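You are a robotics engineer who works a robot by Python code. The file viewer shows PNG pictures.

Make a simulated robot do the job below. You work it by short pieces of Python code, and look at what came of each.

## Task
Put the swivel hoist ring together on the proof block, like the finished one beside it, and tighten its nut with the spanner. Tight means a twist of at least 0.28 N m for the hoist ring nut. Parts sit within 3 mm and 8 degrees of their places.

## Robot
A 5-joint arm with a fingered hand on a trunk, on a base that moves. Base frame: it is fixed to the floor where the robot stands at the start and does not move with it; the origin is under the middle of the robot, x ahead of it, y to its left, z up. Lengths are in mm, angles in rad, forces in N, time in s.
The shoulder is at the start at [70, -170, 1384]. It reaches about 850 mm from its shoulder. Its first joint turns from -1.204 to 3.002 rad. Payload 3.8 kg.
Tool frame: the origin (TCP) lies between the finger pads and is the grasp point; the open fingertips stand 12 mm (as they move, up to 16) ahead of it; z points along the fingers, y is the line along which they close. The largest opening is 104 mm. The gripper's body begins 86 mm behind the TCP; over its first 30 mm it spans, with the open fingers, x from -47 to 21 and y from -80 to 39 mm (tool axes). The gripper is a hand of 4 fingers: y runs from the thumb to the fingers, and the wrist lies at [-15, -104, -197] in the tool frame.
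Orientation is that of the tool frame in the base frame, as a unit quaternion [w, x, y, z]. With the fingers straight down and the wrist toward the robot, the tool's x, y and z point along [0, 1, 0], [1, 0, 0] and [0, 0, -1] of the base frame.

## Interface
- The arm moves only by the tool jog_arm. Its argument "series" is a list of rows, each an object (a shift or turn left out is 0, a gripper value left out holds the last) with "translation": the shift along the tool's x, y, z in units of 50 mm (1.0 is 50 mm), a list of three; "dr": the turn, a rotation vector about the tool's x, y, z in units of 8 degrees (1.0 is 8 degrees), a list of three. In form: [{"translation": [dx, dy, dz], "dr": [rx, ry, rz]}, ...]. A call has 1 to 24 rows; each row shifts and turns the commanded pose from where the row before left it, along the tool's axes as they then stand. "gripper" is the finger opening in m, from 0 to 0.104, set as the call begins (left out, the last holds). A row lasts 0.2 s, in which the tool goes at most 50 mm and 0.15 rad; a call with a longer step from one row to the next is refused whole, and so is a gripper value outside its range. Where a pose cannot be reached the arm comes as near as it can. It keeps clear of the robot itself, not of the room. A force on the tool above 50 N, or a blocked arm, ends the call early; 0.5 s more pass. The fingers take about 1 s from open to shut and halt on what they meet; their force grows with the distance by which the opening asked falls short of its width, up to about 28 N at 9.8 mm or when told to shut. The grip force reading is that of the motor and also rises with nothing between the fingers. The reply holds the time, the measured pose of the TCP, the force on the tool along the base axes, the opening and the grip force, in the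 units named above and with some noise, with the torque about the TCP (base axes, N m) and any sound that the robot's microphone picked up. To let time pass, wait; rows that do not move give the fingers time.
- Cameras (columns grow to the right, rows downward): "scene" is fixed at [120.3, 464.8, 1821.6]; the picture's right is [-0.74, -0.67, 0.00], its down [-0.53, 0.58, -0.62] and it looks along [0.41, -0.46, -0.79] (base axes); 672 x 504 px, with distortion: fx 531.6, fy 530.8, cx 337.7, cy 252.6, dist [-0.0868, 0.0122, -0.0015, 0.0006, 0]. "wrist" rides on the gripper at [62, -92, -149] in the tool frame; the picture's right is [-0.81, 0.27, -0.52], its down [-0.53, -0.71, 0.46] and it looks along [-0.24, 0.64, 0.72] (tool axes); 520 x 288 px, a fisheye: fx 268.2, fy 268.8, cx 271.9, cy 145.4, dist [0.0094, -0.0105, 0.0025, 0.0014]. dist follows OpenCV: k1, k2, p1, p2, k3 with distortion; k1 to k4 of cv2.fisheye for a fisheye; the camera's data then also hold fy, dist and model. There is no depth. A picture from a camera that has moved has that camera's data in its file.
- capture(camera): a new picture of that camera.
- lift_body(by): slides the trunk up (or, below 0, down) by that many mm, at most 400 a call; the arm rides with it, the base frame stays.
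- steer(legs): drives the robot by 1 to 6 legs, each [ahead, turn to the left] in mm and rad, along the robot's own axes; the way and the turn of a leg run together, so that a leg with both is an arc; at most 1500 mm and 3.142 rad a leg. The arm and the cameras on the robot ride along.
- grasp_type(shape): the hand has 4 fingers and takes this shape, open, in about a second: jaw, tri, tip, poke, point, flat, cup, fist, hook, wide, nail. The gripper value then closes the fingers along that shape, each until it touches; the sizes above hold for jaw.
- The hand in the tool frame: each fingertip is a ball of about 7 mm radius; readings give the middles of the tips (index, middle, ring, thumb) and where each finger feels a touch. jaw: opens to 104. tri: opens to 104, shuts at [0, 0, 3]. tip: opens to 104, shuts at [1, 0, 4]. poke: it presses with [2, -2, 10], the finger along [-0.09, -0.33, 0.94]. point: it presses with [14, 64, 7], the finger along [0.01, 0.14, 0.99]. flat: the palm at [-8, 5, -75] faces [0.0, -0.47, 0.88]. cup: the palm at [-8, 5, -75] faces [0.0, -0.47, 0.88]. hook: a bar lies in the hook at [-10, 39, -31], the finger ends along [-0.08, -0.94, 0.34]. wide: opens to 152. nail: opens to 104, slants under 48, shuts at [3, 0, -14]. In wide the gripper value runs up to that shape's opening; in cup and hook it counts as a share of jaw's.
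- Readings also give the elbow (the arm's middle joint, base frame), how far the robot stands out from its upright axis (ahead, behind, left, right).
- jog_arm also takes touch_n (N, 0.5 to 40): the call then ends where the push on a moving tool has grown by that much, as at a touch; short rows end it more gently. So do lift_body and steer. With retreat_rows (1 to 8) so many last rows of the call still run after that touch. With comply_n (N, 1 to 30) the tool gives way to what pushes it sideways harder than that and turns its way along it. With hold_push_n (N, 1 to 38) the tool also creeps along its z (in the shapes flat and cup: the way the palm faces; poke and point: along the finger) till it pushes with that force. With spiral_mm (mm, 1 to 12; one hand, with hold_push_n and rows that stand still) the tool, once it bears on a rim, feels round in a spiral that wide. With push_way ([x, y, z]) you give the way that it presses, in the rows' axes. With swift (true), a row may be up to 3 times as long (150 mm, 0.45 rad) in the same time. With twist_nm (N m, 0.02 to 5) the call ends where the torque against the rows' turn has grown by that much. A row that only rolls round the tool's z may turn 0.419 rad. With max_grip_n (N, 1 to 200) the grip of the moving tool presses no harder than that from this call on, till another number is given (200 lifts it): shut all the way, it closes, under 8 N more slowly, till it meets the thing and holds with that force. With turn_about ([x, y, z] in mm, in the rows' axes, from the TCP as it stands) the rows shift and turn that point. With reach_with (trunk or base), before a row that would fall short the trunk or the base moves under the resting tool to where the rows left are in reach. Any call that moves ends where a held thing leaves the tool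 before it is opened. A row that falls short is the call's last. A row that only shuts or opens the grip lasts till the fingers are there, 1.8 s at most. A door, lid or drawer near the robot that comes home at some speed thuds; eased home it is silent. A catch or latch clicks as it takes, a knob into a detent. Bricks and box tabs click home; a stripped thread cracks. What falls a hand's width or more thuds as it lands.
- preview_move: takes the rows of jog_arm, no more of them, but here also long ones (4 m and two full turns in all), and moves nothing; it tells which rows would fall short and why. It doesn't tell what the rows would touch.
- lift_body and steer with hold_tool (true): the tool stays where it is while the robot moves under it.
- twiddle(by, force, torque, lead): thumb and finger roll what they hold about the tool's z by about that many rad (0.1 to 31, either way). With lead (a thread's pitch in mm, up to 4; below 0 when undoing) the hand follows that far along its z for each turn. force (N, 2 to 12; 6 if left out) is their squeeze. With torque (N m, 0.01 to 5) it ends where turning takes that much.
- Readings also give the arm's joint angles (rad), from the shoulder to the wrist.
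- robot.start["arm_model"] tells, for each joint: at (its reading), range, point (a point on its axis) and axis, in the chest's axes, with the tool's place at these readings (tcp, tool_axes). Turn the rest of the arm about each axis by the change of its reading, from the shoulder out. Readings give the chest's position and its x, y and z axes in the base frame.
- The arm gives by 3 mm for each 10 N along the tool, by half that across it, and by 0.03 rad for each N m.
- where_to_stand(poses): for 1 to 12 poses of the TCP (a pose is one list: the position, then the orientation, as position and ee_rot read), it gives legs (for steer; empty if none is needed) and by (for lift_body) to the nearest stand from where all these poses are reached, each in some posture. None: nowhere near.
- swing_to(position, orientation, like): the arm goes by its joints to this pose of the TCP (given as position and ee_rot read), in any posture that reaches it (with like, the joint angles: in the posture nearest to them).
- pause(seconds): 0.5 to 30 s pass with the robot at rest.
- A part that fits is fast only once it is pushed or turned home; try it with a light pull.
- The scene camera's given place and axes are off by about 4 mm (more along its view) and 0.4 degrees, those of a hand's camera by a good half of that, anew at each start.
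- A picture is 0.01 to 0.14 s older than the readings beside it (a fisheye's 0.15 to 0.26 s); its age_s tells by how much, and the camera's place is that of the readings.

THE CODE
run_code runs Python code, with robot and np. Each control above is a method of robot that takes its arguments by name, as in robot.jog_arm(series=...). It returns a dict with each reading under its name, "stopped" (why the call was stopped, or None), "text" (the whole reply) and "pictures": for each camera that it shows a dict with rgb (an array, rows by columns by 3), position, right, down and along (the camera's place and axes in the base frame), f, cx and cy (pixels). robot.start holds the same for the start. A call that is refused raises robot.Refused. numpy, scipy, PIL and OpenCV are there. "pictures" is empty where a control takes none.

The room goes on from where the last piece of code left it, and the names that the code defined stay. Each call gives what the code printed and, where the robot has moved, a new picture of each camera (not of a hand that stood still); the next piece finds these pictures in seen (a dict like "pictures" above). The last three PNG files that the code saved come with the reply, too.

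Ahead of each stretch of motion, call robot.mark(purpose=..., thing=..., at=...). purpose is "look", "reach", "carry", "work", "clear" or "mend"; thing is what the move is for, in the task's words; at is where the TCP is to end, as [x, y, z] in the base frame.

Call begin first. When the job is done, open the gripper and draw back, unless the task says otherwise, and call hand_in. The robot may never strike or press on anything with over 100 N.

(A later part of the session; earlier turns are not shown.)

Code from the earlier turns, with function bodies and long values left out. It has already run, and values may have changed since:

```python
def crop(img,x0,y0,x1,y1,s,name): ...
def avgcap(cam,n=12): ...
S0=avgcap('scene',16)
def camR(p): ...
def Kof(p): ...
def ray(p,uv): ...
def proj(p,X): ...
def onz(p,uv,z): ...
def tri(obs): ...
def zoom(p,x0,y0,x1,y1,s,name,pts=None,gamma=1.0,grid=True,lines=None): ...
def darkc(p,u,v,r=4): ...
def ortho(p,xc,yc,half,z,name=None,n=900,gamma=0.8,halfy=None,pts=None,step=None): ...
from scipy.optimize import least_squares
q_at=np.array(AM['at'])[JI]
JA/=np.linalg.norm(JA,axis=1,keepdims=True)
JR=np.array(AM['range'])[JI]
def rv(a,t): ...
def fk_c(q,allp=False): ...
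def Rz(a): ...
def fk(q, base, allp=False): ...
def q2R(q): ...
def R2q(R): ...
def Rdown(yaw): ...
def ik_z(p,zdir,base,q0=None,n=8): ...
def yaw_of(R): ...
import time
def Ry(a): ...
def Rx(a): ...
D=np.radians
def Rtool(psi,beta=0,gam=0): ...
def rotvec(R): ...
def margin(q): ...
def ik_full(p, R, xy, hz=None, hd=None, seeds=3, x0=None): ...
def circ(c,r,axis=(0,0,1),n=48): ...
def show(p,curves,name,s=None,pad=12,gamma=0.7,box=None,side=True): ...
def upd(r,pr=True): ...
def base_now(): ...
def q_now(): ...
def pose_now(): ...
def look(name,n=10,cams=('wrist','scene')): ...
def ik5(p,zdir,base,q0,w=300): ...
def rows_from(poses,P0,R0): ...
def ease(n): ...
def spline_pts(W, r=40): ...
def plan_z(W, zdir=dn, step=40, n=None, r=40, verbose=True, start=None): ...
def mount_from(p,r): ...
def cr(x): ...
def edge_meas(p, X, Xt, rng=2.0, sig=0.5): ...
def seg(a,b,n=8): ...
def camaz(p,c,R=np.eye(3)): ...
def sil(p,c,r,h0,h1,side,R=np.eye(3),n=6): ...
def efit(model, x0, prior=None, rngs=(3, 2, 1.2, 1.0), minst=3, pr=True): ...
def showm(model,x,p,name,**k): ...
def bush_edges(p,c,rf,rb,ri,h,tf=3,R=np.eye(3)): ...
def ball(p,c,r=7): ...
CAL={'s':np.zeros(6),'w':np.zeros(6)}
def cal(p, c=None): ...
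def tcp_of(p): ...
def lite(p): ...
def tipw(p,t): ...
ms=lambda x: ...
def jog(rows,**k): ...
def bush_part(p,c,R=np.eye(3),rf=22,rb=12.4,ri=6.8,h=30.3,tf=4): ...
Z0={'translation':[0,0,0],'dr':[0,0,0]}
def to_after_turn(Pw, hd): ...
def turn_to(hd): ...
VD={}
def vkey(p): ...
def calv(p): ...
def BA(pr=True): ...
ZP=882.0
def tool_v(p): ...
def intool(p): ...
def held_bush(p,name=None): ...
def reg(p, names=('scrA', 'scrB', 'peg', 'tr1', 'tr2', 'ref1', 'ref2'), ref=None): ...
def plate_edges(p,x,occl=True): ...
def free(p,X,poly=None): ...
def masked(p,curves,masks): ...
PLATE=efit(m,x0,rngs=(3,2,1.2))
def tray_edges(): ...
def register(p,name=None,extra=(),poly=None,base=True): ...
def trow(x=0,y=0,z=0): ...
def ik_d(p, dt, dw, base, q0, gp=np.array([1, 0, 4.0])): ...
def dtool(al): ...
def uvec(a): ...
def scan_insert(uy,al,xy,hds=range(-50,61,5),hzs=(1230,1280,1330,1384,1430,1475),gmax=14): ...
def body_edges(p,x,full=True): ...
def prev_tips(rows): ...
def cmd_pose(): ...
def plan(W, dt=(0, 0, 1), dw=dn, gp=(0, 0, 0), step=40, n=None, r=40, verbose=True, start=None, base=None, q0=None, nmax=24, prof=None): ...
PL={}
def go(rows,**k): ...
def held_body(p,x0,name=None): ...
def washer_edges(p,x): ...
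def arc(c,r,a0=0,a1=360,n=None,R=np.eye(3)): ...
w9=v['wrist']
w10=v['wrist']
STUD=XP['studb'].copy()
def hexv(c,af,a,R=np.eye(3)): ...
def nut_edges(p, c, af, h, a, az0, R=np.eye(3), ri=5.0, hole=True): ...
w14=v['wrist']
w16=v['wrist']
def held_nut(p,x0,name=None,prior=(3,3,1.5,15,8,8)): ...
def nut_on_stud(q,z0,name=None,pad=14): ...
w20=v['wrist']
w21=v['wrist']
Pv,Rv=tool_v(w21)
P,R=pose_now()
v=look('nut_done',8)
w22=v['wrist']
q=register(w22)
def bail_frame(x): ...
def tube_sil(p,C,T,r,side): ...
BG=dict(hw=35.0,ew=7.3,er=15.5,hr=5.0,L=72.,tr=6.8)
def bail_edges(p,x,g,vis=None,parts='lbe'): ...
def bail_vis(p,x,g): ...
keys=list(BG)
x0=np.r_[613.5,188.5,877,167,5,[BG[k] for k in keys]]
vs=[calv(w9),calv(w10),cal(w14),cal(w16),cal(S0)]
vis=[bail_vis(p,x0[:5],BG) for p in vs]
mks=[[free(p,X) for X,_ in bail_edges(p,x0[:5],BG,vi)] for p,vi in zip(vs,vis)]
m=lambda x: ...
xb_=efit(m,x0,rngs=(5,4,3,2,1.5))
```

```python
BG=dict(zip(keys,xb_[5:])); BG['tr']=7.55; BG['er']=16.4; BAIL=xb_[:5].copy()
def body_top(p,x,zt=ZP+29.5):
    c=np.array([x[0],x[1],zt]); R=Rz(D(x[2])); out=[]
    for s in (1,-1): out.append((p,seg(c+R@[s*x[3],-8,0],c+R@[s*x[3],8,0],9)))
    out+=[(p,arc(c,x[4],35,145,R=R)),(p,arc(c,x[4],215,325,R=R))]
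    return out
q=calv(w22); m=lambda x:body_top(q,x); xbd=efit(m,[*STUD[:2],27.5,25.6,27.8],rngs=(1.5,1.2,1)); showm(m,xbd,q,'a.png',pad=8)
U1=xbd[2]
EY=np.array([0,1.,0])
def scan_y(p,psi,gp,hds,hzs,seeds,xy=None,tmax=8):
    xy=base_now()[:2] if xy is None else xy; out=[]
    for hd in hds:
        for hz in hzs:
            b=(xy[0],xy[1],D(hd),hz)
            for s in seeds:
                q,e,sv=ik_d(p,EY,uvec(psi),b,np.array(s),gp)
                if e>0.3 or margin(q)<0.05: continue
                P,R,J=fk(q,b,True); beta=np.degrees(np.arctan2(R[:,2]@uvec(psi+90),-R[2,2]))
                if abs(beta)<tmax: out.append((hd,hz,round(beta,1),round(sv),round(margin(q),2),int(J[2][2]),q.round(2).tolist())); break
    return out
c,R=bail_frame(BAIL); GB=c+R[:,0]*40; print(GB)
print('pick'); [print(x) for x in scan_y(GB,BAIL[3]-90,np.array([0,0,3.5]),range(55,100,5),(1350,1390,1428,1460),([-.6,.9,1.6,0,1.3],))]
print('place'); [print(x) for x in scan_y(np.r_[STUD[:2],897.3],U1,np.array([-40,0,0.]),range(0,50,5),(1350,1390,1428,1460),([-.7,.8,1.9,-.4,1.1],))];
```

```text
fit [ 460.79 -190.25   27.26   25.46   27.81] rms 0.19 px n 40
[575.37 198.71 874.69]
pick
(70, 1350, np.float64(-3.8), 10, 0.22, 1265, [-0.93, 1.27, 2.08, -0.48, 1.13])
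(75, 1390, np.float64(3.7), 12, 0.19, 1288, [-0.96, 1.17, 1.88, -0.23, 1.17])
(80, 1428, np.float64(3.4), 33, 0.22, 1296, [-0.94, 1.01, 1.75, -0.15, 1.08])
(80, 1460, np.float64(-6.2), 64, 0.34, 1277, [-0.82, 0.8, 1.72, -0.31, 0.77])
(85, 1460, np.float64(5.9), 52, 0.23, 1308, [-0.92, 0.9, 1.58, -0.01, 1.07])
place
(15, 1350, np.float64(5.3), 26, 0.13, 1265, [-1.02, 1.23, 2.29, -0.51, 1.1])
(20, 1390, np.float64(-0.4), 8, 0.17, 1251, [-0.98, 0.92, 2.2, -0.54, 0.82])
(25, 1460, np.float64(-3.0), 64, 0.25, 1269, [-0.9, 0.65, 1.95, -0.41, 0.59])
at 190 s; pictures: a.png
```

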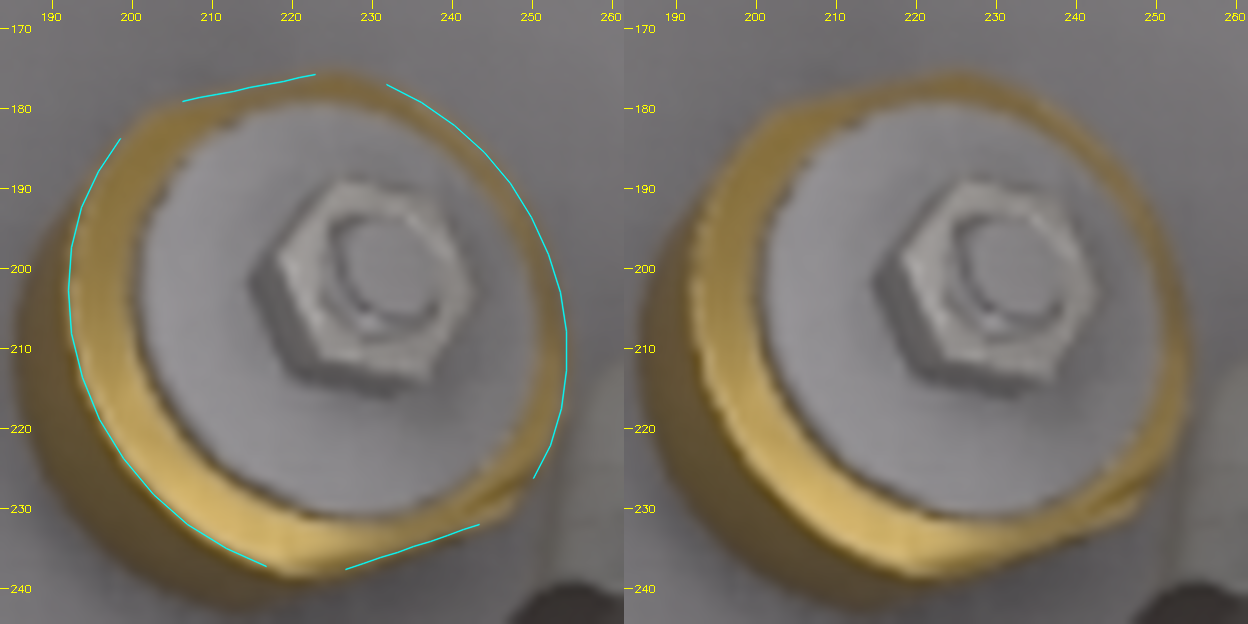

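```python
def jac(q,b,dt,gp):
    P,R,Jp=fk(q,b,True); X=P+R@gp; d=R@dt; B=Rz(b[2]); Rr=np.eye(3); cols=[]
    for i in range(5):
        a=B@Rr@JA[i]; cols.append(np.r_[np.cross(a,X-Jp[i]),300*np.cross(a,d)]); Rr=Rr@rv(JA[i],q[i]-q_at[i])
    return np.array(cols).T
def solve_stand(Pt,Rt,dt,gp,xy,hz,seeds):
    # full pose by 5 joints + heading, at a given spot and chest height
    res=[]; az=np.arctan2(Pt[1]-xy[1],Pt[0]-xy[0])
    lo=np.r_[JR[:,0]+0.02,-3]; hi=np.r_[JR[:,1]-0.02,3]; lo[2]=0.3
    for s in seeds:
        def f(x):
            P,R=fk(x[:5],(xy[0],xy[1],x[5],hz)); return np.r_[P+R@gp-Pt,200*rotvec(R@Rt.T)]
        r=least_squares(f,np.clip(np.r_[s[:5],az+s[5]],lo+1e-3,hi-1e-3),bounds=(lo,hi),max_nfev=40)
        if np.abs(r.fun).max()<0.2:
            q=r.x[:5]; b=(xy[0],xy[1],r.x[5],hz); sv=np.linalg.svd(jac(q,b,dt,gp),compute_uv=False)[-1]; J=fk(q,b,True)[2]
            if q[1]>-0.14 and J[2][2]>960: res.append((round(sv),round(margin(q),2),round(np.degrees(r.x[5]),1),hz,int(J[2][2]),q.round(2).tolist()))
    return res
SEEDS=[[-.7,.8,1.7,-.2,1.1,1.0],[0,0.1,1.7,-1.0,0,0.35],[0,.6,1.7,-1.4,1.3,0.7]]
def best_stand(Pt,Rt,dt,gp,xy,hzs=(1250,1320,1384,1430,1470),seeds=SEEDS):
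    o=sum([solve_stand(Pt,Rt,dt,gp,xy,hz,seeds) for hz in hzs],[]); o.sort(key=lambda t:-min(t[0],110)*min(1,t[1]/0.25)); return o
t=time.time()
spots=[(126,50),(60,0),(20,-50),(60,-80),(-30,-20),(-30,-110),(100,-40)]
for xy in spots:
    print(xy,'n=%.0f'%(0.934*(xy[0]-522)-0.358*(xy[1]-480)))
    print('  bail pick ',best_stand(GB,Rtool(BAIL[3]-90),EY,np.array([0,0,3.5]),xy,seeds=SEEDS[:1])[:1])
    print('  bail place',best_stand(np.r_[STUD[:2],897.3],Rtool(U1),EY,np.array([-40,0,0.]),xy,seeds=SEEDS[:2])[:1])
    for u in (27,60):
        print('  insert',u,best_stand(np.r_[STUD[:2],897.3]-62*uvec(u),Rtool(u-90,35),dtool(55),np.array([1,0,4.]),xy,seeds=SEEDS[:2])[:1])
print(time.time()-t)
```

```text
(126, 50) n=-216
  bail pick  [(59, 0.29, np.float64(83.8), 1470, 1299, [-0.87, 0.83, 1.61, -0.13, 0.92])]
  bail place [(59, 0.23, np.float64(27.3), 1470, 1286, [-0.92, 0.67, 1.9, -0.33, 0.67])]
  insert 27 [(63, 0.36, np.float64(-26.5), 1470, 1154, [-0.47, -0.04, 1.78, -0.45, 0.81])]
  insert 60 [(93, 0.41, np.float64(5.6), 1470, 1246, [-0.74, 0.62, 1.67, -0.07, 1.46])]
(60, 0) n=-260
  bail pick  [(54, 0.32, np.float64(90.9), 1470, 1310, [-0.83, 0.93, 1.37, 0.02, 1.11])]
  bail place [(57, 0.33, np.float64(35.2), 1470, 1269, [-0.83, 0.68, 1.88, -0.44, 0.79])]
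  insert 27 []
  insert 60 [(109, 0.47, np.float64(9.2), 1430, 1194, [-0.68, 0.61, 1.86, -0.34, 1.49])]
(20, -50) n=-279
  bail pick  [(54, 0.36, np.float64(98.6), 1470, 1310, [-0.8, 0.95, 1.14, 0.16, 1.23])]
  bail place [(58, 0.4, np.float64(41.4), 1470, 1254, [-0.75, 0.67, 1.86, -0.53, 0.85])]
  insert 27 []
  insert 60 [(117, 0.57, np.float64(12.8), 1430, 1163, [-0.58, 0.49, 1.88, -0.46, 1.41])]
(60, -80) n=-231
  bail pick  [(43, 0.36, np.float64(99.3), 1470, 1307, [-0.79, 0.94, 1.29, -0.01, 1.23])]
  bail place [(89, 0.44, np.float64(38.3), 1470, 1221, [-0.71, 0.48, 1.95, -0.63, 0.62])]
  insert 27 []
  insert 60 [(111, 0.39, np.float64(9.2), 1384, 1118, [-0.65, 0.41, 2.13, -0.62, 1.29])]
(-30, -20) n=-337
  bail pick  [(69, 0.38, np.float64(101.7), 1470, 1300, [-0.77, 0.91, 0.82, 0.43, 1.23])]
  bail place [(56, 0.23, np.float64(31.0), 1320, 1288, [-0.92, 1.53, 2.2, -0.67, 1.58])]
  insert 27 []
  insert 60 [(117, 0.61, np.float64(17.2), 1430, 1184, [-0.55, 0.65, 1.76, -0.41, 1.62])]
(-30, -110) n=-304
  bail pick  [(49, 0.33, np.float64(104.4), 1430, 1294, [-0.82, 1.06, 0.96, 0.29, 1.42])]
  bail place [(50, 0.48, np.float64(49.8), 1470, 1248, [-0.68, 0.7, 1.81, -0.6, 0.98])]
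  insert 27 []
  insert 60 [(117, 0.5, np.float64(16.1), 1384, 1093, [-0.46, 0.42, 2.02, -0.73, 1.37])]
(100, -40) n=-208
  bail pick  [(47, 0.35, np.float64(93.4), 1470, 1300, [-0.81, 0.89, 1.49, -0.13, 1.1])]
  bail place [(86, 0.35, np.float64(33.5), 1470, 1239, [-0.8, 0.48, 1.97, -0.54, 0.56])]
  insert 27 []
  insert 60 [(108, 0.43, np.float64(6.9), 1430, 1180, [-0.72, 0.45, 1.96, -0.37, 1.3])]
4.417013168334961
at 190 s; pictures: none, as the robot has not moved
```

```python
from scipy.interpolate import PchipInterpolator
def plan_q(Q,n=None,step=36,start=None,verbose=True,nmax=24):
    # joint-space path through the postures Q
    P0,R0=start or cmd_pose(); b=base_now()
    q0=least_squares(lambda q:np.r_[fk(q,b)[0]-P0,300*rotvec(fk(q,b)[1]@R0.T)],q_now()).x
    Q=np.array([q0]+list(Q)); u=np.r_[0,np.cumsum(np.linalg.norm(np.diff(Q,axis=0),axis=1))]; F=PchipInterpolator(u,Q) if len(Q)>2 else (lambda t:Q[0]+np.multiply.outer(t/u[-1],Q[1]-Q[0]))
    uu=np.linspace(0,u[-1],200); ps=[fk(q,b) for q in F(uu)]
    s=np.r_[0,np.cumsum([max(np.linalg.norm(a[0]-c[0]),300*np.linalg.norm(rotvec(a[1]@c[1].T))) for a,c in zip(ps[1:],ps[:-1])])]
    n=n or min(nmax,max(2,int(np.ceil(s[-1]/step*1.35))))
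    qs=F(np.interp(ease(n)*s[-1],s,uu)); poses=[fk(q,b) for q in qs]; rows=rows_from(poses,P0,R0); PL['poses']=poses; PL['qs']=qs
    if verbose:
        print('rows',n,'max step %.1f mm %.3f rad'%(max(np.linalg.norm(x['translation']) for x in rows)*50,max(np.linalg.norm(x['dr']) for x in rows)*D(8)),'margin %.2f'%min(margin(x) for x in qs))
        print('  path',[p[0].round(0).astype(int).tolist() for p in poses])
    return rows
def tilt_y(R): return np.degrees(np.arctan2(R[:,2]@uvec(yaw_of(R)+90),-R[2,2]))
robot.mark(purpose='reach',thing='bail',at=[575.4,198.7,878])
upd(robot.grasp_type(shape='tri'),False)
upd(robot.lift_body(by=42),False)
turn_to(D(84))
v=look('bail_turn',6)
b=base_now(); GT=np.array([0,0,3.5]); PSB=BAIL[3]-90
q=np.array([-0.87,0.83,1.61,-0.13,0.92])
for dz in (0,15,30,45,60):
    q,e,sv=ik_d(GB+[0,0,dz],EY,uvec(PSB),b,q,GT); print(dz,q,'e %.2f sv %.0f tilt %.1f'%(e,sv,tilt_y(fk(q,b)[1])))
```

```text
t 196.1 P [ 415.5  351.1 1003.3] yaw 66.5 z [ 0.  0. -1.] F [0.6 0.4 0.3] T [-0.03 -0.01 -0.02] w 96.6 gf 0.0 stop None
   q [-0.49  0.39  2.28 -1.2   0.59] chest [ 125.4   50.4 1470. ] hd 83.4 tips [[9.6, 55.1, 3.7], [-9.1, 59.4, 3.7], [-24.7, -6.2, -55.4], [-0.2, -59.3, 0.7]]
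0 [-0.86  0.83  1.62 -0.15  0.9 ] e 0.00 sv 60 tilt -0.8
15 [-0.91  0.91  1.63 -0.08  1.03] e 0.00 sv 49 tilt 3.5
30 [-0.96  0.99  1.61  0.05  1.18] e 0.00 sv 45 tilt 9.9
45 [-0.99  1.05  1.56  0.22  1.31] e 0.00 sv 51 tilt 17.5
60 [-1.    1.09  1.49  0.38  1.42] e 0.00 sv 61 tilt 24.6
at 197 s; pictures: scene, wrist
```

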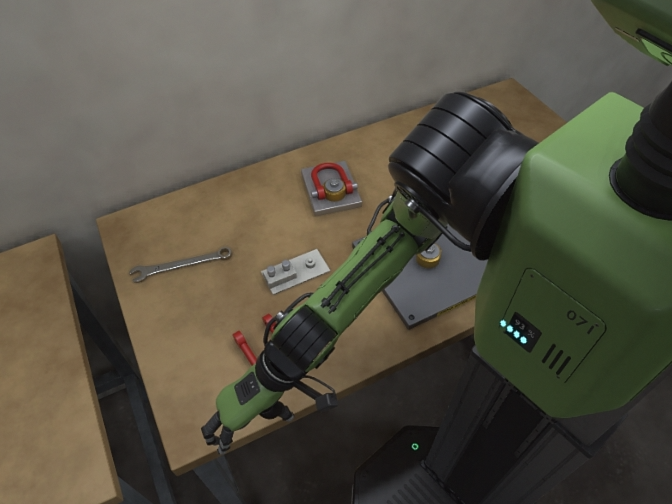

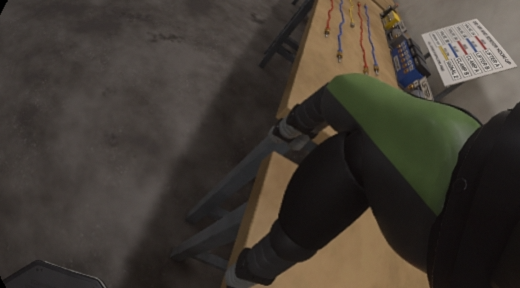

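```python
q1,e,sv=ik_d(GB+[0,0,30],EY,uvec(PSB),b,np.array([-0.96,0.99,1.61,0.05,1.18]),GT)
qm=(q_now()+q1)/2
rows=plan_q([q1])
print([round(tilt_y(p[1])) for p in PL['poses']],[round(yaw_of(p[1])) for p in PL['poses']])
print(robot.preview_move(series=rows)['text'])
```

```text
rows 10 max step 33.3 mm 0.056 rad margin 0.19
  path [[421, 347, 997], [434, 341, 983], [453, 329, 962], [474, 312, 943], [496, 292, 927], [517, 270, 915], [539, 245, 908], [558, 221, 906], [570, 206, 907], [576, 199, 908]]
[0, 0, 0, 1, 2, 3, 5, 7, 9, 10] [66, 67, 67, 68, 70, 71, 73, 75, 77, 77]
every row is in reach
fingertips at the last pose, as now bent (base frame): [[579.0, 254.0, 906.0], [597.0, 255.0, 903.0], [608.0, 184.0, 958.0], [563.0, 141.0, 907.0]]
at 199 s; pictures: scene, wrist
```

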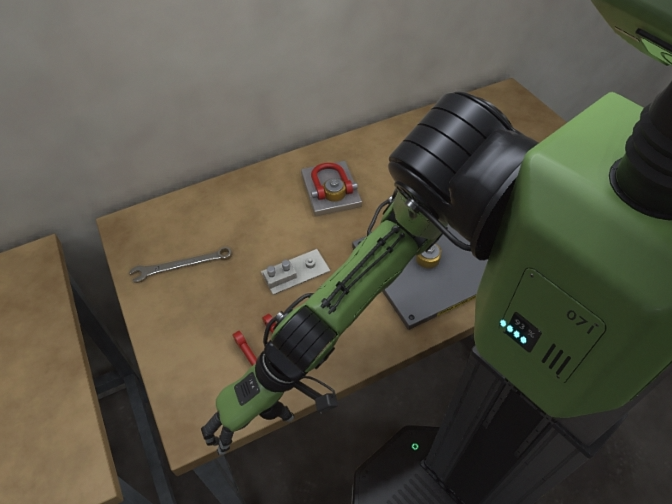

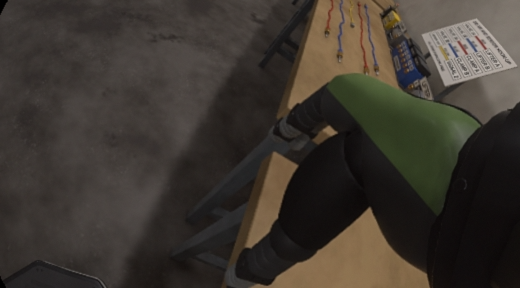

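```python
go(rows,gripper=0.104)
upd(robot.pause(seconds=0.5),False)
v=look('bail_above',8); w23=v['wrist']; p=cal(w23)
HP2=np.array([[232,240],[250,228],[278,205],[285,160],[262,140],[268,112],[325,75],[350,65],[520,100],[520,288],[222,288]],np.float32)
def fit_bail(ps,x0,prior,parts='lb',name=None,poly=HP2,rngs=(4,3,2,1.2),**k):
    vis=[bail_vis(p,x0,BG) for p in ps]
    mks=[[free(p,X,poly) for X,_ in bail_edges(p,x0,BG,vi,parts)] for p,vi in zip(ps,vis)]
    m=lambda x:sum([masked(p,bail_edges(p,x,BG,vi,parts),mk) for p,vi,mk in zip(ps,vis,mks)],[])
    x=efit(m,x0,prior=prior,rngs=rngs)
    if name: showm(m,x,ps[0],name,pad=12,**k)
    return x
xq=fit_bail([p],BAIL,[5,5,0.3,5,0.3],'lbe','a.png'); print(BAIL,tcp_of(w23)[0],cmd_pose()[0])
```

```text
t 203.3 P [574.3 198.7 907.4] yaw 77.3 z [-0.17  0.04 -0.98] F [ 0.4 -0.1  0.2] T [0.01 0.02 0.  ] w 96.6 gf 0.1 stop None
   q [-0.96  0.99  1.61  0.04  1.17] chest [ 125.6   50.1 1470. ] hd 83.4 tips [[8.8, 56.9, 3.6], [-9.1, 59.4, 3.7], [-24.7, -6.2, -55.4], [-0.2, -59.3, 0.7]]
   >> joints allow a turn about the tool's z of: [0.0, 0.0]
fit [614.36 190.4  878.21 167.47   5.  ] rms 0.29 px n 54
[614.25 189.98 878.19 167.34   5.03] [576.12 199.79 907.65] [575.75 198.72 908.04]
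at 206 s; pictures: scene, wrist, a.png
```

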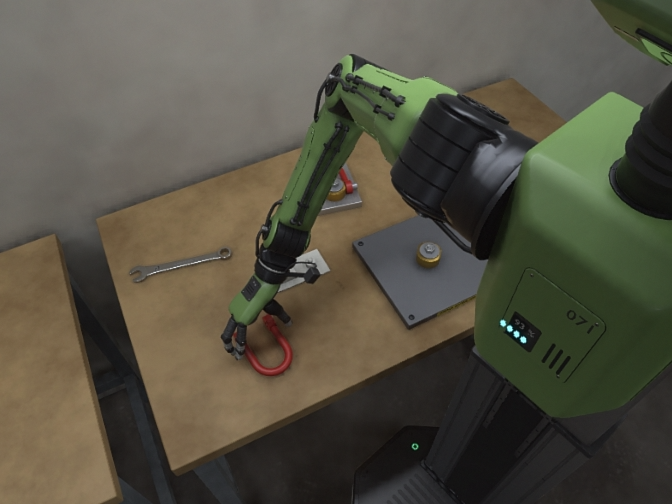

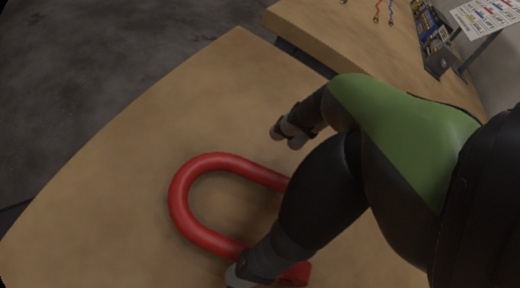

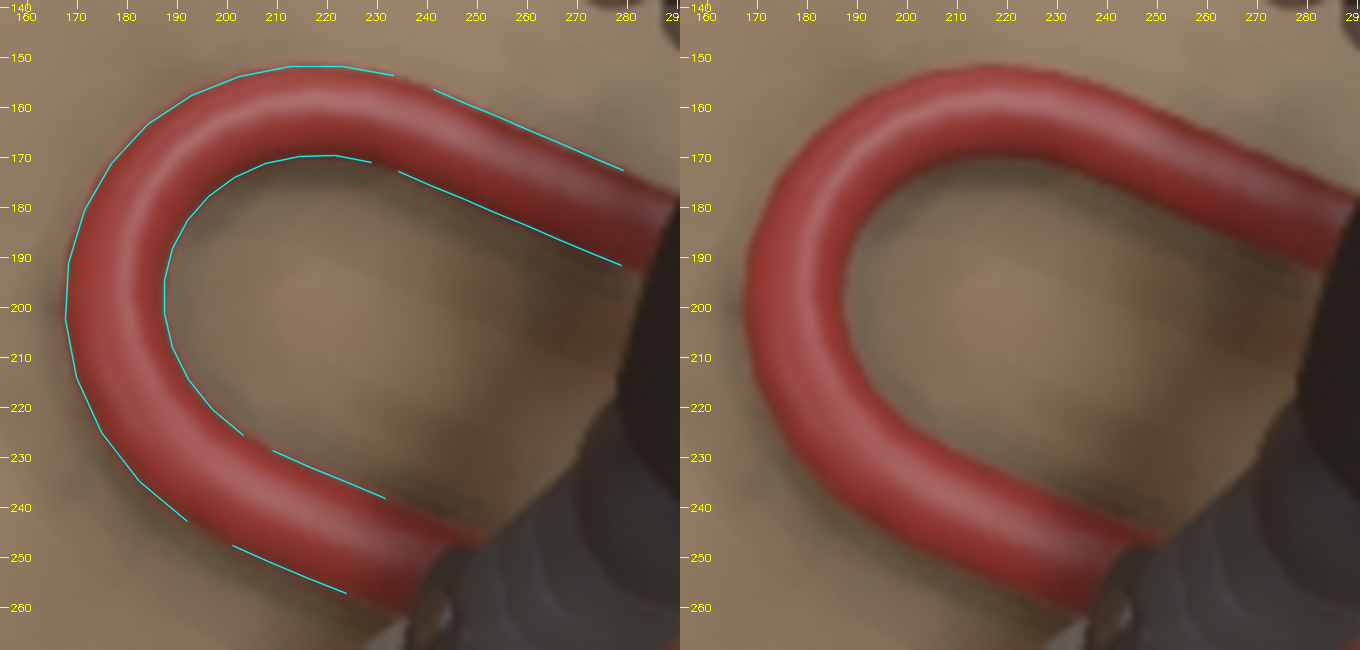

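```python
G=np.r_[GB[:2],873.2]
go(plan([G],dt=EY,dw=uvec(PSB),gp=GT,step=10))
jog([Z0],gripper=0.0,max_grip_n=28)
v=look('bail_grip',8); w24=v['wrist']; p=cal(w24)
xq=fit_bail([p],BAIL,[5,5,0.3,5,0.3],'lbe','a.png')
```

```text
rows 5 max step 8.1 mm 0.060 rad ik err 0.00 end q [-0.85  0.82  1.62 -0.16  0.89] margin 0.21 yaw 77.3
t 209.3 P [576.6 199.2 877.8] yaw 77.4 z [ 0.02 -0.01 -1.  ] F [-0.1  0.2  0.7] T [ 0.04  0.01 -0.02] w 96.6 gf 0.1 stop None
   q [-0.86  0.83  1.63 -0.16  0.9 ] chest [ 125.4   50.1 1470. ] hd 83.4 tips [[8.8, 56.9, 3.6], [-9.1, 59.4, 3.7], [-24.7, -6.2, -55.4], [-0.2, -59.3, 0.7]]
   >> joints allow a turn about the tool's z of: [0.0, 0.0]
t 210.2 P [576.7 199.3 878.1] yaw 77.4 z [ 0.02 -0.01 -1.  ] F [-0.1  0.   1.1] T [-0.05 -0.01 -0.01] w 87.4 gf 19.6 stop None
   q [-0.86  0.83  1.63 -0.16  0.9 ] chest [ 125.4   50.1 1470. ] hd 83.4 tips [[8.4, 54.0, 3.7], [-8.9, 48.5, 3.5], [-24.7, -6.2, -55.4], [-0.6, -50.0, 2.9]]
   >> mean force: [-0.34, -0.17, 0.22]
   >> touch: [-, [-8.9, 42.6, 3.5], -, [-0.7, -42.7, 3.8]]
   >> joints allow a turn about the tool's z of: [0.0, 0.0]
fit [613.58 191.85 878.2  167.97   5.03] rms 0.35 px n 47
at 210 s; pictures: scene, wrist, a.png
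```

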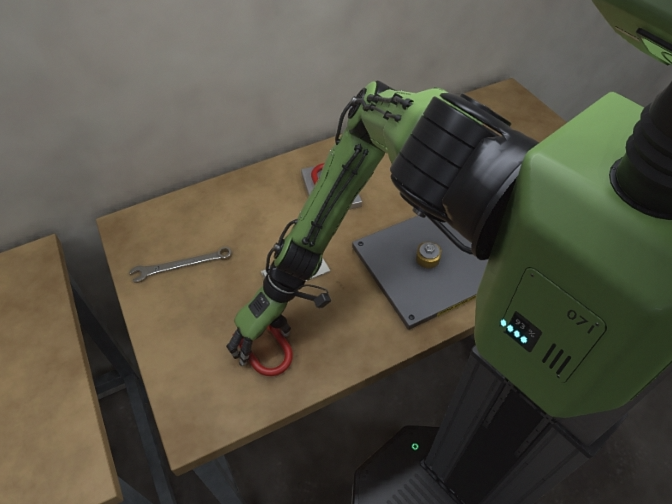

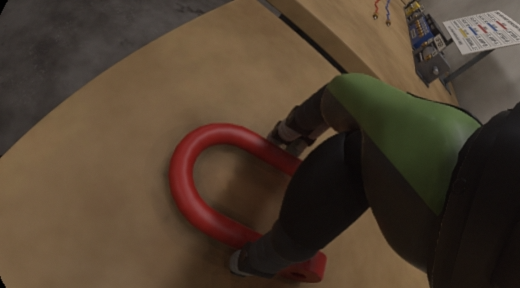

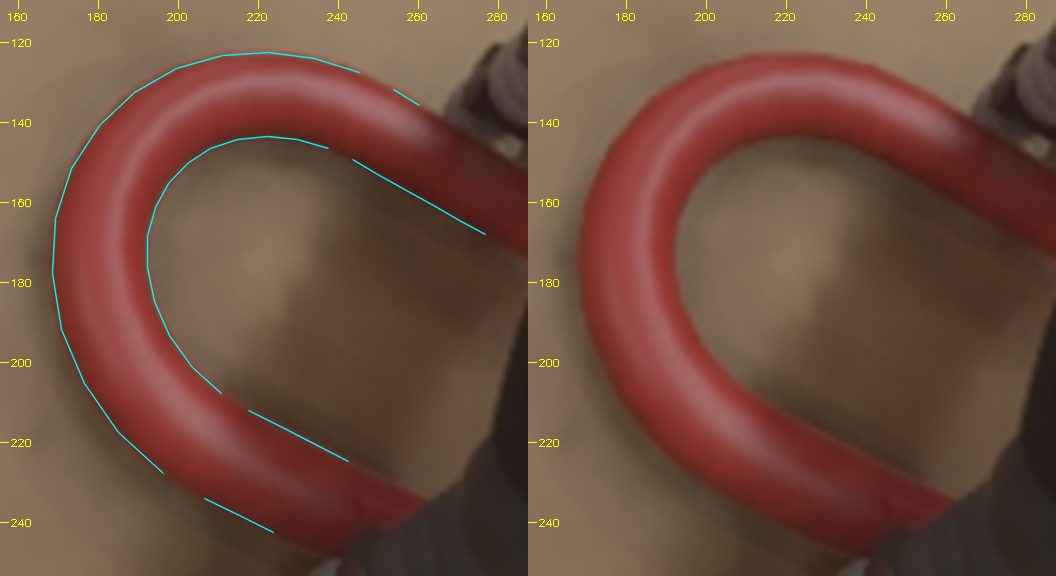

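```python
jog([Z0]*4,gripper=0.0)
v=look('bail_grip2',8); w24=v['wrist']
zoom(w24,235,85,345,185,8,'a.png',gamma=0.6); zoom(v['scene'],215,295,305,385,9,'b.png',gamma=0.7)
```

```text
t 211.4 P [576.5 198.1 877.2] yaw 77.3 z [ 0.02 -0.01 -1.  ] F [-0.6 -1.1 -0.4] T [-0.12  0.05  0.02] w 82.7 gf 27.7 stop None
   q [-0.86  0.83  1.63 -0.17  0.9 ] chest [ 125.6   49.9 1470. ] hd 83.4 tips [[8.4, 49.9, 6.8], [-8.8, 48.3, 3.8], [-24.6, -5.4, -65.0], [1.3, -45.6, 2.8]]
   >> mean force: [-0.12, -1.54, 0.1]
   >> touch: [[8.7, 45.5, 3.6], [-9.4, 45.0, 3.8], -, [0.2, -41.4, 4.3]]
   >> joints allow a turn about the tool's z of: [0.0, 0.0]
at 211 s; pictures: scene, wrist, a.png, b.png
```

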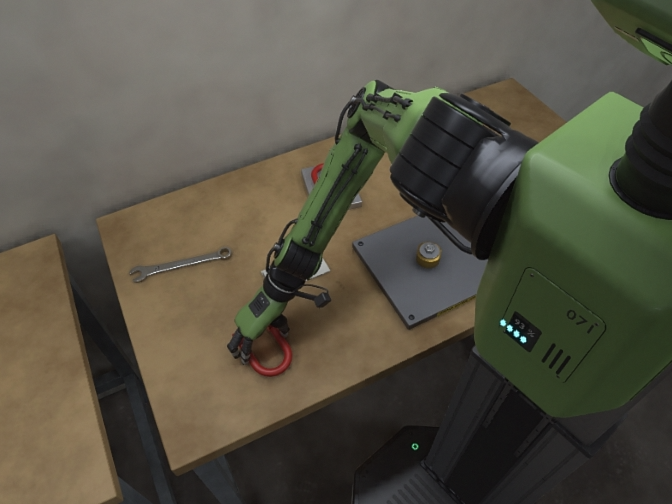

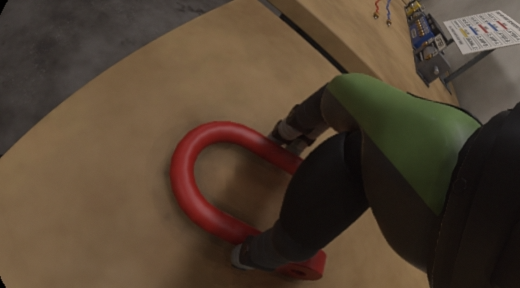

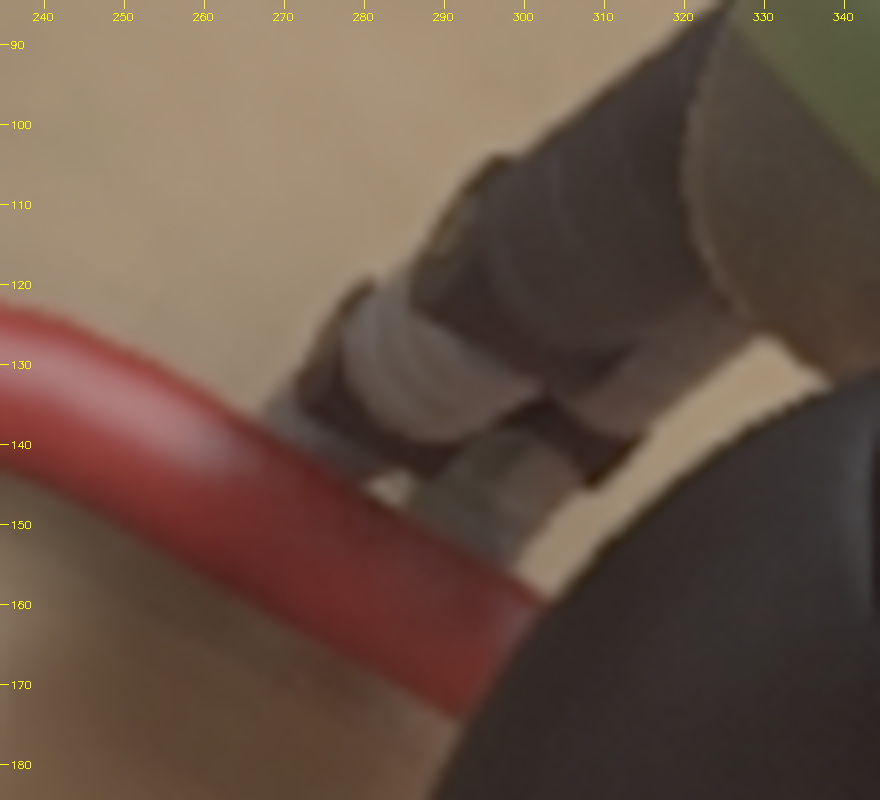

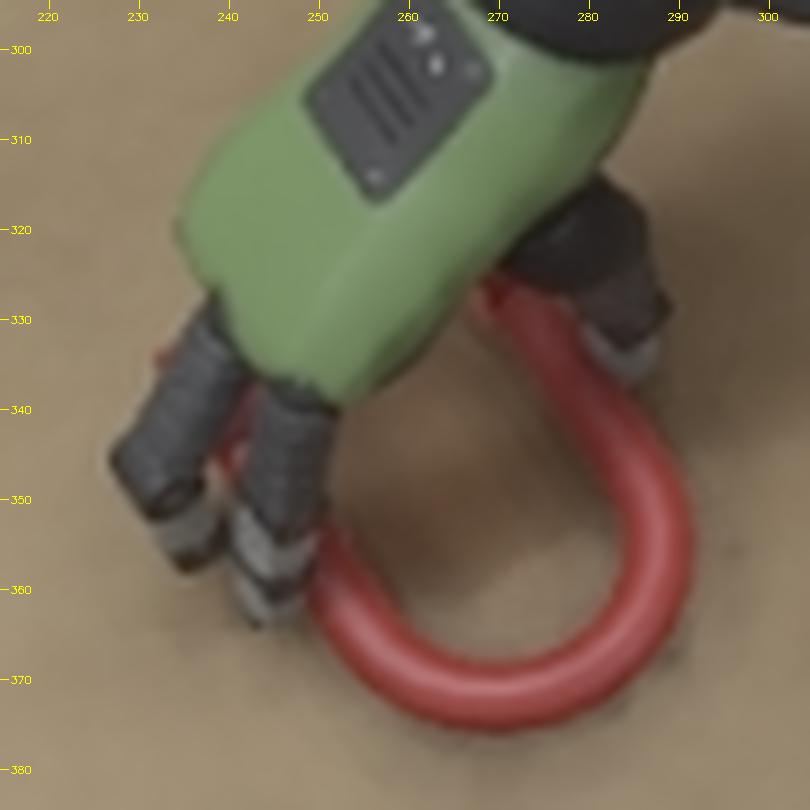

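```python
p=cal(w24); xq=fit_bail([p],np.r_[BAIL[:2],877.6,BAIL[3:]],[5,5,0.3,5,0.3],'lbe')
Pv,Rv=tcp_of(w24); c,Rb=bail_frame(xq); cT=Rv.T@(c-Pv); RbT=Rv.T@Rb; print('eye mid in tool',cT,'axes in tool',RbT.T.round(3).tolist())
def bail_pts(P,R):
    c=P+R@cT; Rb=R@RbT
    return c,c[2]-16.4,(c+Rb[:,0]*100)[2]-7.5
AXT=-RbT[:,1]*np.sign(-RbT[1,1]); print(AXT)
b=base_now()
for hd in (25,26,27,28):
    bb=b.copy(); bb[2]=D(hd); q=np.array([-0.92,0.67,1.9,-0.33,0.67]); print('hd',hd)
    for back,dz in ((0,0),(0,5),(20,6),(45,8),(60,14),(0,20),(0,38)):
        q,e,sv=ik_d(np.r_[STUD[:2],897.3+dz]+back*uvec(U1+90),AXT,uvec(U1),bb,q,cT); P,R=fk(q,bb); _,z1,z2=bail_pts(P,R)
        print('   ',back,dz,q,'e %.2f sv %.0f tilt %.1f eye %.0f bow %.0f'%(e,sv,tilt_y(R),z1,z2))
```

```text
fit [615.09 191.03 877.64 167.66   4.98] rms 0.34 px n 48
eye mid in tool [-38.35   2.37   1.75] axes in tool [[0.998, -0.007, 0.066], [-0.007, -1.0, 0.006], [0.066, -0.007, -0.998]]
[ 0.01  1.   -0.01]
hd 25
    0 0 [-0.88  0.62  1.92 -0.41  0.55] e 0.00 sv 72 tilt -3.8 eye 881 bow 877
    0 5 [-0.89  0.64  1.94 -0.41  0.58] e 0.00 sv 67 tilt -3.2 eye 886 bow 883
    20 6 [-0.89  0.57  1.98 -0.46  0.51] e 0.00 sv 75 tilt -3.3 eye 887 bow 883
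    45 8 [-0.88  0.49  2.02 -0.5   0.42] e 0.00 sv 85 tilt -3.2 eye 889 bow 886
    60 14 [-0.89  0.44  2.06 -0.54  0.39] e 0.00 sv 88 tilt -2.9 eye 895 bow 892
    0 20 [-0.94  0.73  1.99 -0.41  0.69] e 0.00 sv 47 tilt -0.9 eye 901 bow 902
    0 38 [-1.02  0.91  2.01 -0.3   0.95] e 0.00 sv 15 tilt 6.7 eye 919 bow 933
hd 26
    0 0 [-0.9   0.65  1.92 -0.38  0.62] e 0.00 sv 66 tilt -2.1 eye 881 bow 880
    0 5 [-0.92  0.68  1.93 -0.38  0.65] e 0.00 sv 60 tilt -1.4 eye 886 bow 886
    20 6 [-0.91  0.6   1.97 -0.43  0.57] e 0.00 sv 68 tilt -1.7 eye 887 bow 886
    45 8 [-0.9   0.51  2.02 -0.48  0.48] e 0.00 sv 79 tilt -1.9 eye 889 bow 888
    60 14 [-0.9   0.47  2.06 -0.52  0.44] e 0.00 sv 82 tilt -1.7 eye 895 bow 894
    0 20 [-0.97  0.77  1.97 -0.35  0.78] e 0.00 sv 38 tilt 1.9 eye 901 bow 907
    0 38 [-1.07  1.03  1.91 -0.03  1.18] e 0.00 sv 13 tilt 17.9 eye 919 bow 952
hd 27
    0 0 [-0.93  0.68  1.91 -0.34  0.68] e 0.00 sv 59 tilt -0.2 eye 881 bow 883
    0 5 [-0.94  0.71  1.92 -0.34  0.72] e 0.00 sv 52 tilt 0.8 eye 886 bow 890
    20 6 [-0.93  0.63  1.96 -0.39  0.64] e 0.00 sv 61 tilt 0.0 eye 887 bow 889
    45 8 [-0.92  0.54  2.01 -0.46  0.54] e 0.00 sv 73 tilt -0.5 eye 889 bow 890
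    60 14 [-0.92  0.5   2.05 -0.49  0.5 ] e 0.00 sv 75 tilt -0.3 eye 895 bow 897
    0 20 [-1.    0.83  1.95 -0.27  0.88] e 0.00 sv 29 tilt 5.6 eye 901 bow 913
    0 38 [-1.09  1.06  1.82  0.15  1.3 ] e 0.00 sv 24 tilt 25.1 eye 919 bow 964
hd 28
    0 0 [-0.95  0.71  1.89 -0.3   0.75] e 0.00 sv 52 tilt 2.1 eye 881 bow 887
    0 5 [-0.97  0.75  1.91 -0.28  0.8 ] e 0.00 sv 45 tilt 3.4 eye 886 bow 894
    20 6 [-0.95  0.67  1.95 -0.35  0.71] e 0.00 sv 54 tilt 2.1 eye 887 bow 893
    45 8 [-0.94  0.57  2.   -0.42  0.6 ] e 0.00 sv 66 tilt 1.2 eye 889 bow 893
    60 14 [-0.94  0.53  2.05 -0.46  0.56] e 0.00 sv 68 tilt 1.3 eye 895 bow 899
    0 20 [-1.04  0.89  1.91 -0.16  1.01] e 0.00 sv 22 tilt 10.8 eye 901 bow 922
    0 38 [-1.1   1.06  1.76  0.27  1.36] e 0.00 sv 34 tilt 29.5 eye 919 bow 971
at 211 s; pictures: none, as the robot has not moved
```

```python
robot.mark(purpose='carry',thing='bail',at=[444,-157,898])
b=base_now(); bb=b.copy(); bb[2]=D(26.5)
qB,e,sv=ik_d(np.r_[STUD[:2],897.3+18]+62*uvec(U1+90),AXT,uvec(U1),bb,np.array([-0.91,0.49,2.05,-0.5,0.48]),cT)
P,R=pose_now(); c0=P+R@cT
qA,e,sv=ik_d(c0+[-6,5,20],AXT,R@AXT,b,q_now(),cT)
rows=plan_q([qA,qB],step=26)
print([(round(bail_pts(*p)[1]),round(bail_pts(*p)[2])) for p in PL['poses']])
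go(rows)
upd(robot.steer(legs=[[0,float((D(26.5)-base_now()[2])*1.006)]]))
upd(robot.pause(seconds=0.5))
v=look('bail_near',8); w25=v['wrist']
```

```text
rows 11 max step 24.1 mm 0.047 rad margin 0.23
  path [[577, 199, 883], [577, 199, 893], [564, 208, 904], [543, 218, 911], [520, 223, 915], [496, 224, 916], [472, 221, 916], [449, 217, 916], [429, 212, 916], [416, 209, 916], [410, 208, 917]]
[(865, 867), (874, 880), (882, 893), (888, 902), (892, 906), (894, 907), (895, 905), (896, 903), (897, 901), (898, 900), (899, 900)]
t 214.2 P [409.3 207.8 915.9] yaw 83.7 z [ 0.01 -0.01 -1.  ] F [ 0.1 -0.2 -5.7] T [-0.03 -0.03 -0.03] w 82.5 gf 27.9 stop None
   q [-0.92  0.49  2.08 -0.52  0.48] chest [ 126.8   50.8 1470.1] hd 83.4 tips [[7.9, 49.8, 6.5], [-8.8, 48.3, 3.8], [-24.3, -4.9, -64.8], [1.2, -45.4, 2.7]]
   >> touch: [[7.4, 45.0, 5.4], [-9.2, 45.1, 3.8], -, [0.5, -41.0, 3.6]]
   >> joints allow a turn about the tool's z of: [0.0, 0.0]
t 217.1 P [ 410.2 -105.7  916.6] yaw 26.1 z [-0.   -0.01 -1.  ] F [-0.1  0.  -5.1] T [-0.06 -0.03  0.01] w 84.2 gf 28.3 stop None
   q [-0.93  0.5   2.08 -0.51  0.48] chest [ 126.1   51.3 1469.1] hd 25.8 tips [[7.9, 49.8, 6.5], [-8.8, 48.3, 3.8], [-25.6, -3.9, -65.3], [1.4, -45.2, 3.8]]
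   >> touch: [[8.0, 45.9, 4.7], [-9.4, 44.9, 4.2], -, [1.0, -39.8, 3.5]]
t 217.6 P [ 410.2 -105.7  916.6] yaw 26.1 z [-0.   -0.01 -1.  ] F [ 0.7  0.3 -4.9] T [-0.07 -0.01  0.  ] w 84.4 gf 27.7 stop None
   q [-0.93  0.5   2.08 -0.51  0.48] chest [ 126.2   51.4 1469.1] hd 25.8 tips [[7.9, 49.8, 6.5], [-8.8, 48.3, 3.8], [-25.6, -3.9, -65.3], [0.9, -44.1, 2.2]]
   >> mean force: [-0.02, -0.22, -5.3]
   >> touch: [[8.2, 45.0, 4.8], [-8.6, 45.6, 4.4], -, [0.7, -40.2, 3.8]]
at 218 s; pictures: scene, wrist
```

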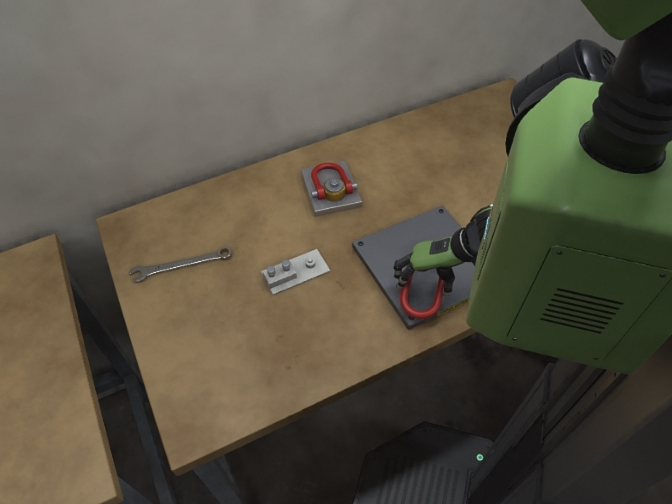

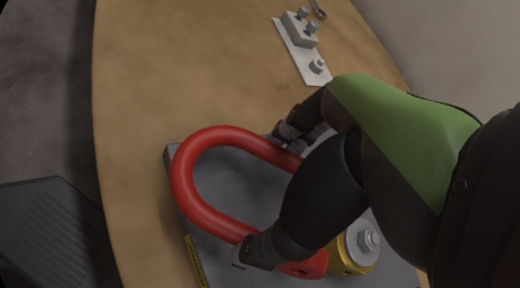

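```python
HP3=np.array([[165,150],[185,125],[222,118],[265,125],[268,112],[325,72],[350,65],[520,100],[520,288],[425,288],[420,268],[385,245],[370,205],[345,228],[330,243],[330,280],[280,282],[228,270],[225,248],[185,228],[165,190]],np.float32)
ex=[arc(np.r_[STUD[:2],ZP+34.3],21.7,n=30)]
ex=[]
def register2(p,poly,extra=(),name=None,drop=()):
    cur=[c for i,c in enumerate(plate_edges(p,PLATE)) if i not in drop]+tray_edges()+list(extra); q0=cal(p); mk=[free(q0,X,poly) for X,_ in cur]
    edge_meas(p,*cur[0])
    m=lambda x:masked(cal(p,CAL['w']+x),cur,mk)
    x=efit(m,np.zeros(6),prior=[1.2,1.2,1.2,2.5,2.5,2.5],rngs=(2.5,2,1.2)); VD[vkey(p)]=x; q=calv(p)
    if name: show(q,[X for _,(X,Xt) in m(x)],name,side=False,s=3)
    return q
# the washer's outline as seen in the last clear view
q22=calv(w22); m=lambda x:[(q22,arc(np.r_[x[:2],ZP+34.3],x[2]))]; xwa=efit(m,[*STUD[:2],21.7],rngs=(1.5,1))
WEDGE=arc(np.r_[xwa[:2],ZP+34.3],xwa[2],n=30)
q=register2(w25,HP3,[WEDGE],'a.png')
Pv,Rv=tool_v(w25); c=Pv+Rv@cT; Rb=Rv@RbT
x0=np.r_[c,np.degrees(np.arctan2(Rb[1,0],Rb[0,0])),-np.degrees(np.arcsin(Rb[2,0])),np.degrees(np.arcsin(Rb[2,1]))]; print(x0)
HP4=np.array([[226,245],[250,228],[278,205],[285,160],[262,140],[268,112],[325,75],[350,65],[520,100],[520,288],[340,288],[330,245],[312,258],[280,270],[222,275]],np.float32)
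xq=fit_bail([q],x0,[3,3,1.5,3,2,1],'lbe','b.png',poly=HP4,side=False,s=6)
```

```text
fit [ 460.55 -190.4    21.58] rms 0.30 px n 45
fit [-0.03  0.54  0.1   2.32 -1.94 -1.28] rms 0.47 px n 65
[ 431.24 -139.1   915.43  116.82    4.34   -0.04]
fit [ 430.68 -139.53  918.17  116.32    9.07    0.2 ] rms 0.48 px n 82
at 218 s; pictures: a.png, b.png
```

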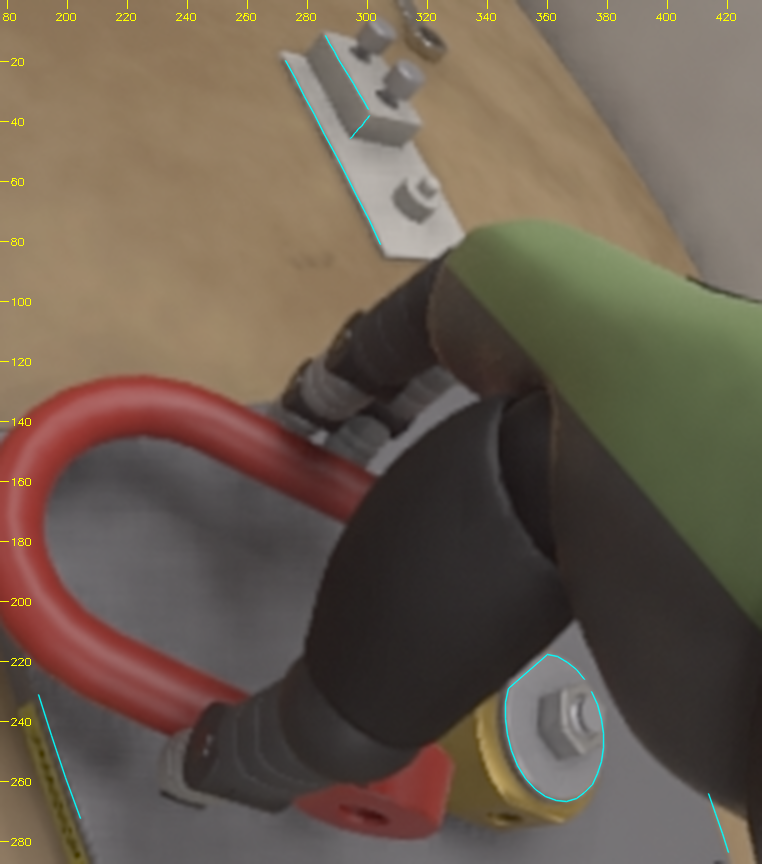

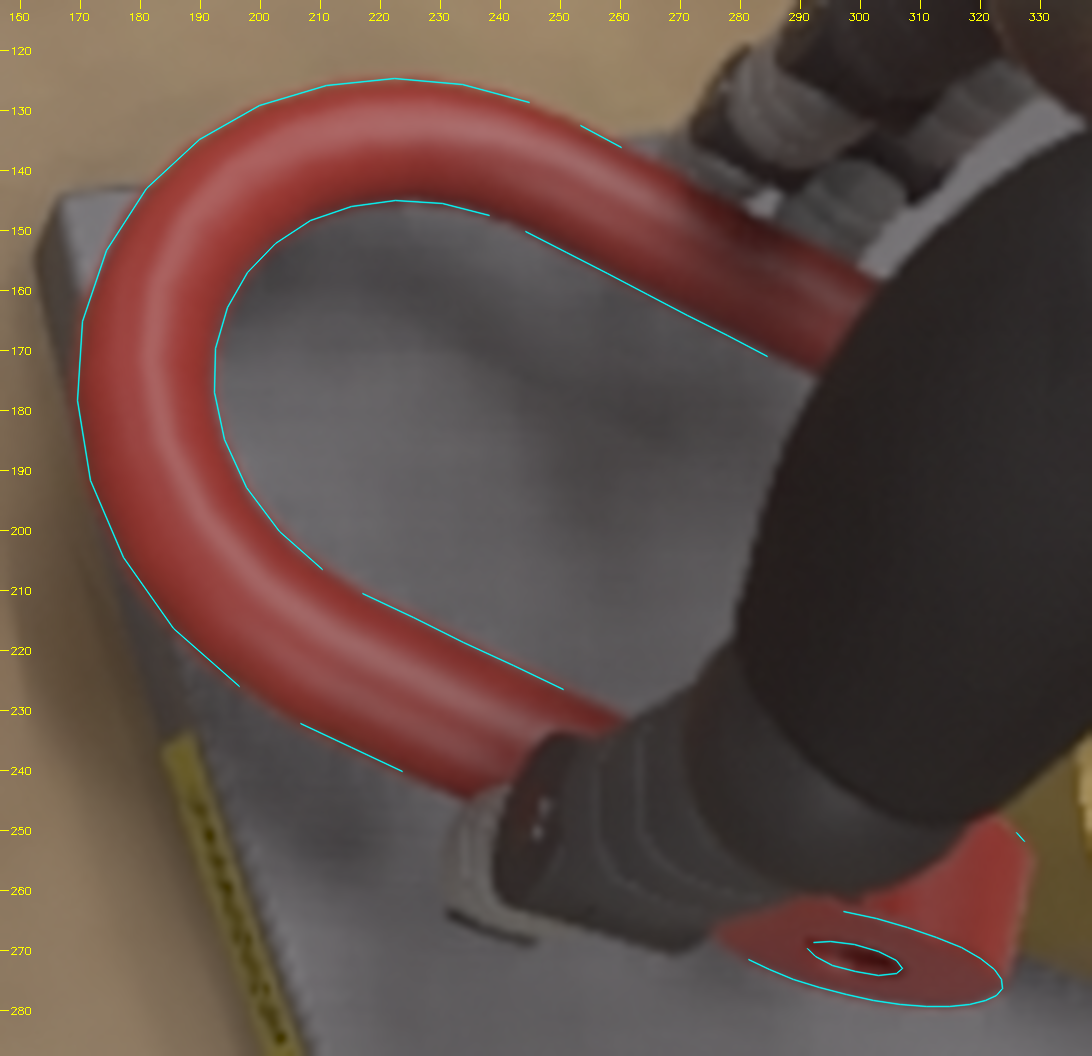

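```python
c,Rb=bail_frame(xq); cT=Rv.T@(c-Pv); RbT=Rv.T@Rb; AXT=-RbT[:,1]*np.sign(-RbT[1,1]); print(cT,AXT*1000)
CB=np.r_[xbd[:2],ZP+16.4]
Pc,Rc=cmd_pose(); offc=Pc-Pv; print('cmd - seen',offc,rotvec(Rc@Rv.T)*1000)
e1=uvec(U1+90)
rows=plan([CB+offc*[1,1,0]+45*e1+[0,0,14],CB+offc*[1,1,0]+[0,0,11.5]],dt=AXT,dw=uvec(U1),gp=cT,step=8,r=8,start=(Pc,Rc),prof=lambda f:min(1,f*3))
print([(round(bail_pts(*p)[1]),round(bail_pts(*p)[2])) for p in PL['poses']])
go(rows,touch_n=4)
upd(robot.pause(seconds=0.5),False)
v=look('bail_in',8); w26=v['wrist']
q=register2(w26,HP3,[],'a.png',drop=(1,))
Pv,Rv=tool_v(w26); c=Pv+Rv@cT; Rb=Rv@RbT
x0=np.r_[c,np.degrees(np.arctan2(Rb[1,0],Rb[0,0])),-np.degrees(np.arcsin(Rb[2,0])),np.degrees(np.arcsin(Rb[2,1]))]; print(x0)
xq=fit_bail([q],x0,[3,3,1.5,3,2,1],'lbe',poly=HP4)
show(q,[circ(np.r_[xbd[:2],ZP+29.5],27.8),circ(np.r_[xbd[:2],ZP+5.5],27.8),circ(np.r_[xwa[:2],ZP+34.3],21.7)],'b.png',pad=25)
```

```text
[-38.51   1.66  -0.99] [  -2.   1000.     -1.95]
cmd - seen [-1.77  0.55  0.29] [-0.56  1.21 -3.37]
rows 11 max step 7.3 mm 0.009 rad ik err 0.00 end q [-0.94  0.71  1.95 -0.36  0.68] margin 0.21 yaw 27.4
[(901, 894), (900, 892), (898, 890), (896, 887), (895, 887), (895, 887), (895, 887), (894, 887), (894, 887), (894, 887), (894, 887)]
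t 220.7 P [ 439.2 -157.6  909.6] yaw 27.6 z [ 0.   -0.01 -1.  ] F [-0.8  0.2 -5.7] T [-0.03 -0.02  0.02] w 83.0 gf 28.4 stop None
   q [-0.94  0.7   1.95 -0.36  0.68] chest [ 126.5   51.4 1469.1] hd 25.8 tips [[7.9, 49.8, 6.5], [-8.8, 48.3, 3.8], [-25.6, -3.9, -65.3], [-1.2, -44.5, 3.2]]
   >> touch: [[8.1, 45.8, 5.4], [-9.3, 44.9, 3.5], -, [-1.5, -39.8, 3.8]]
   >> joints allow a turn about the tool's z of: [0.0, 0.0]
fit [ 1.66 -0.96 -0.51 -0.03  0.47  0.03] rms 0.44 px n 77
[ 458.82 -190.05  910.45  117.52    8.99   -0.01]
fit [ 459.56 -190.2   911.03  118.45    9.78   -0.07] rms 0.37 px n 82
at 221 s; pictures: scene, wrist, a.png, b.png
```

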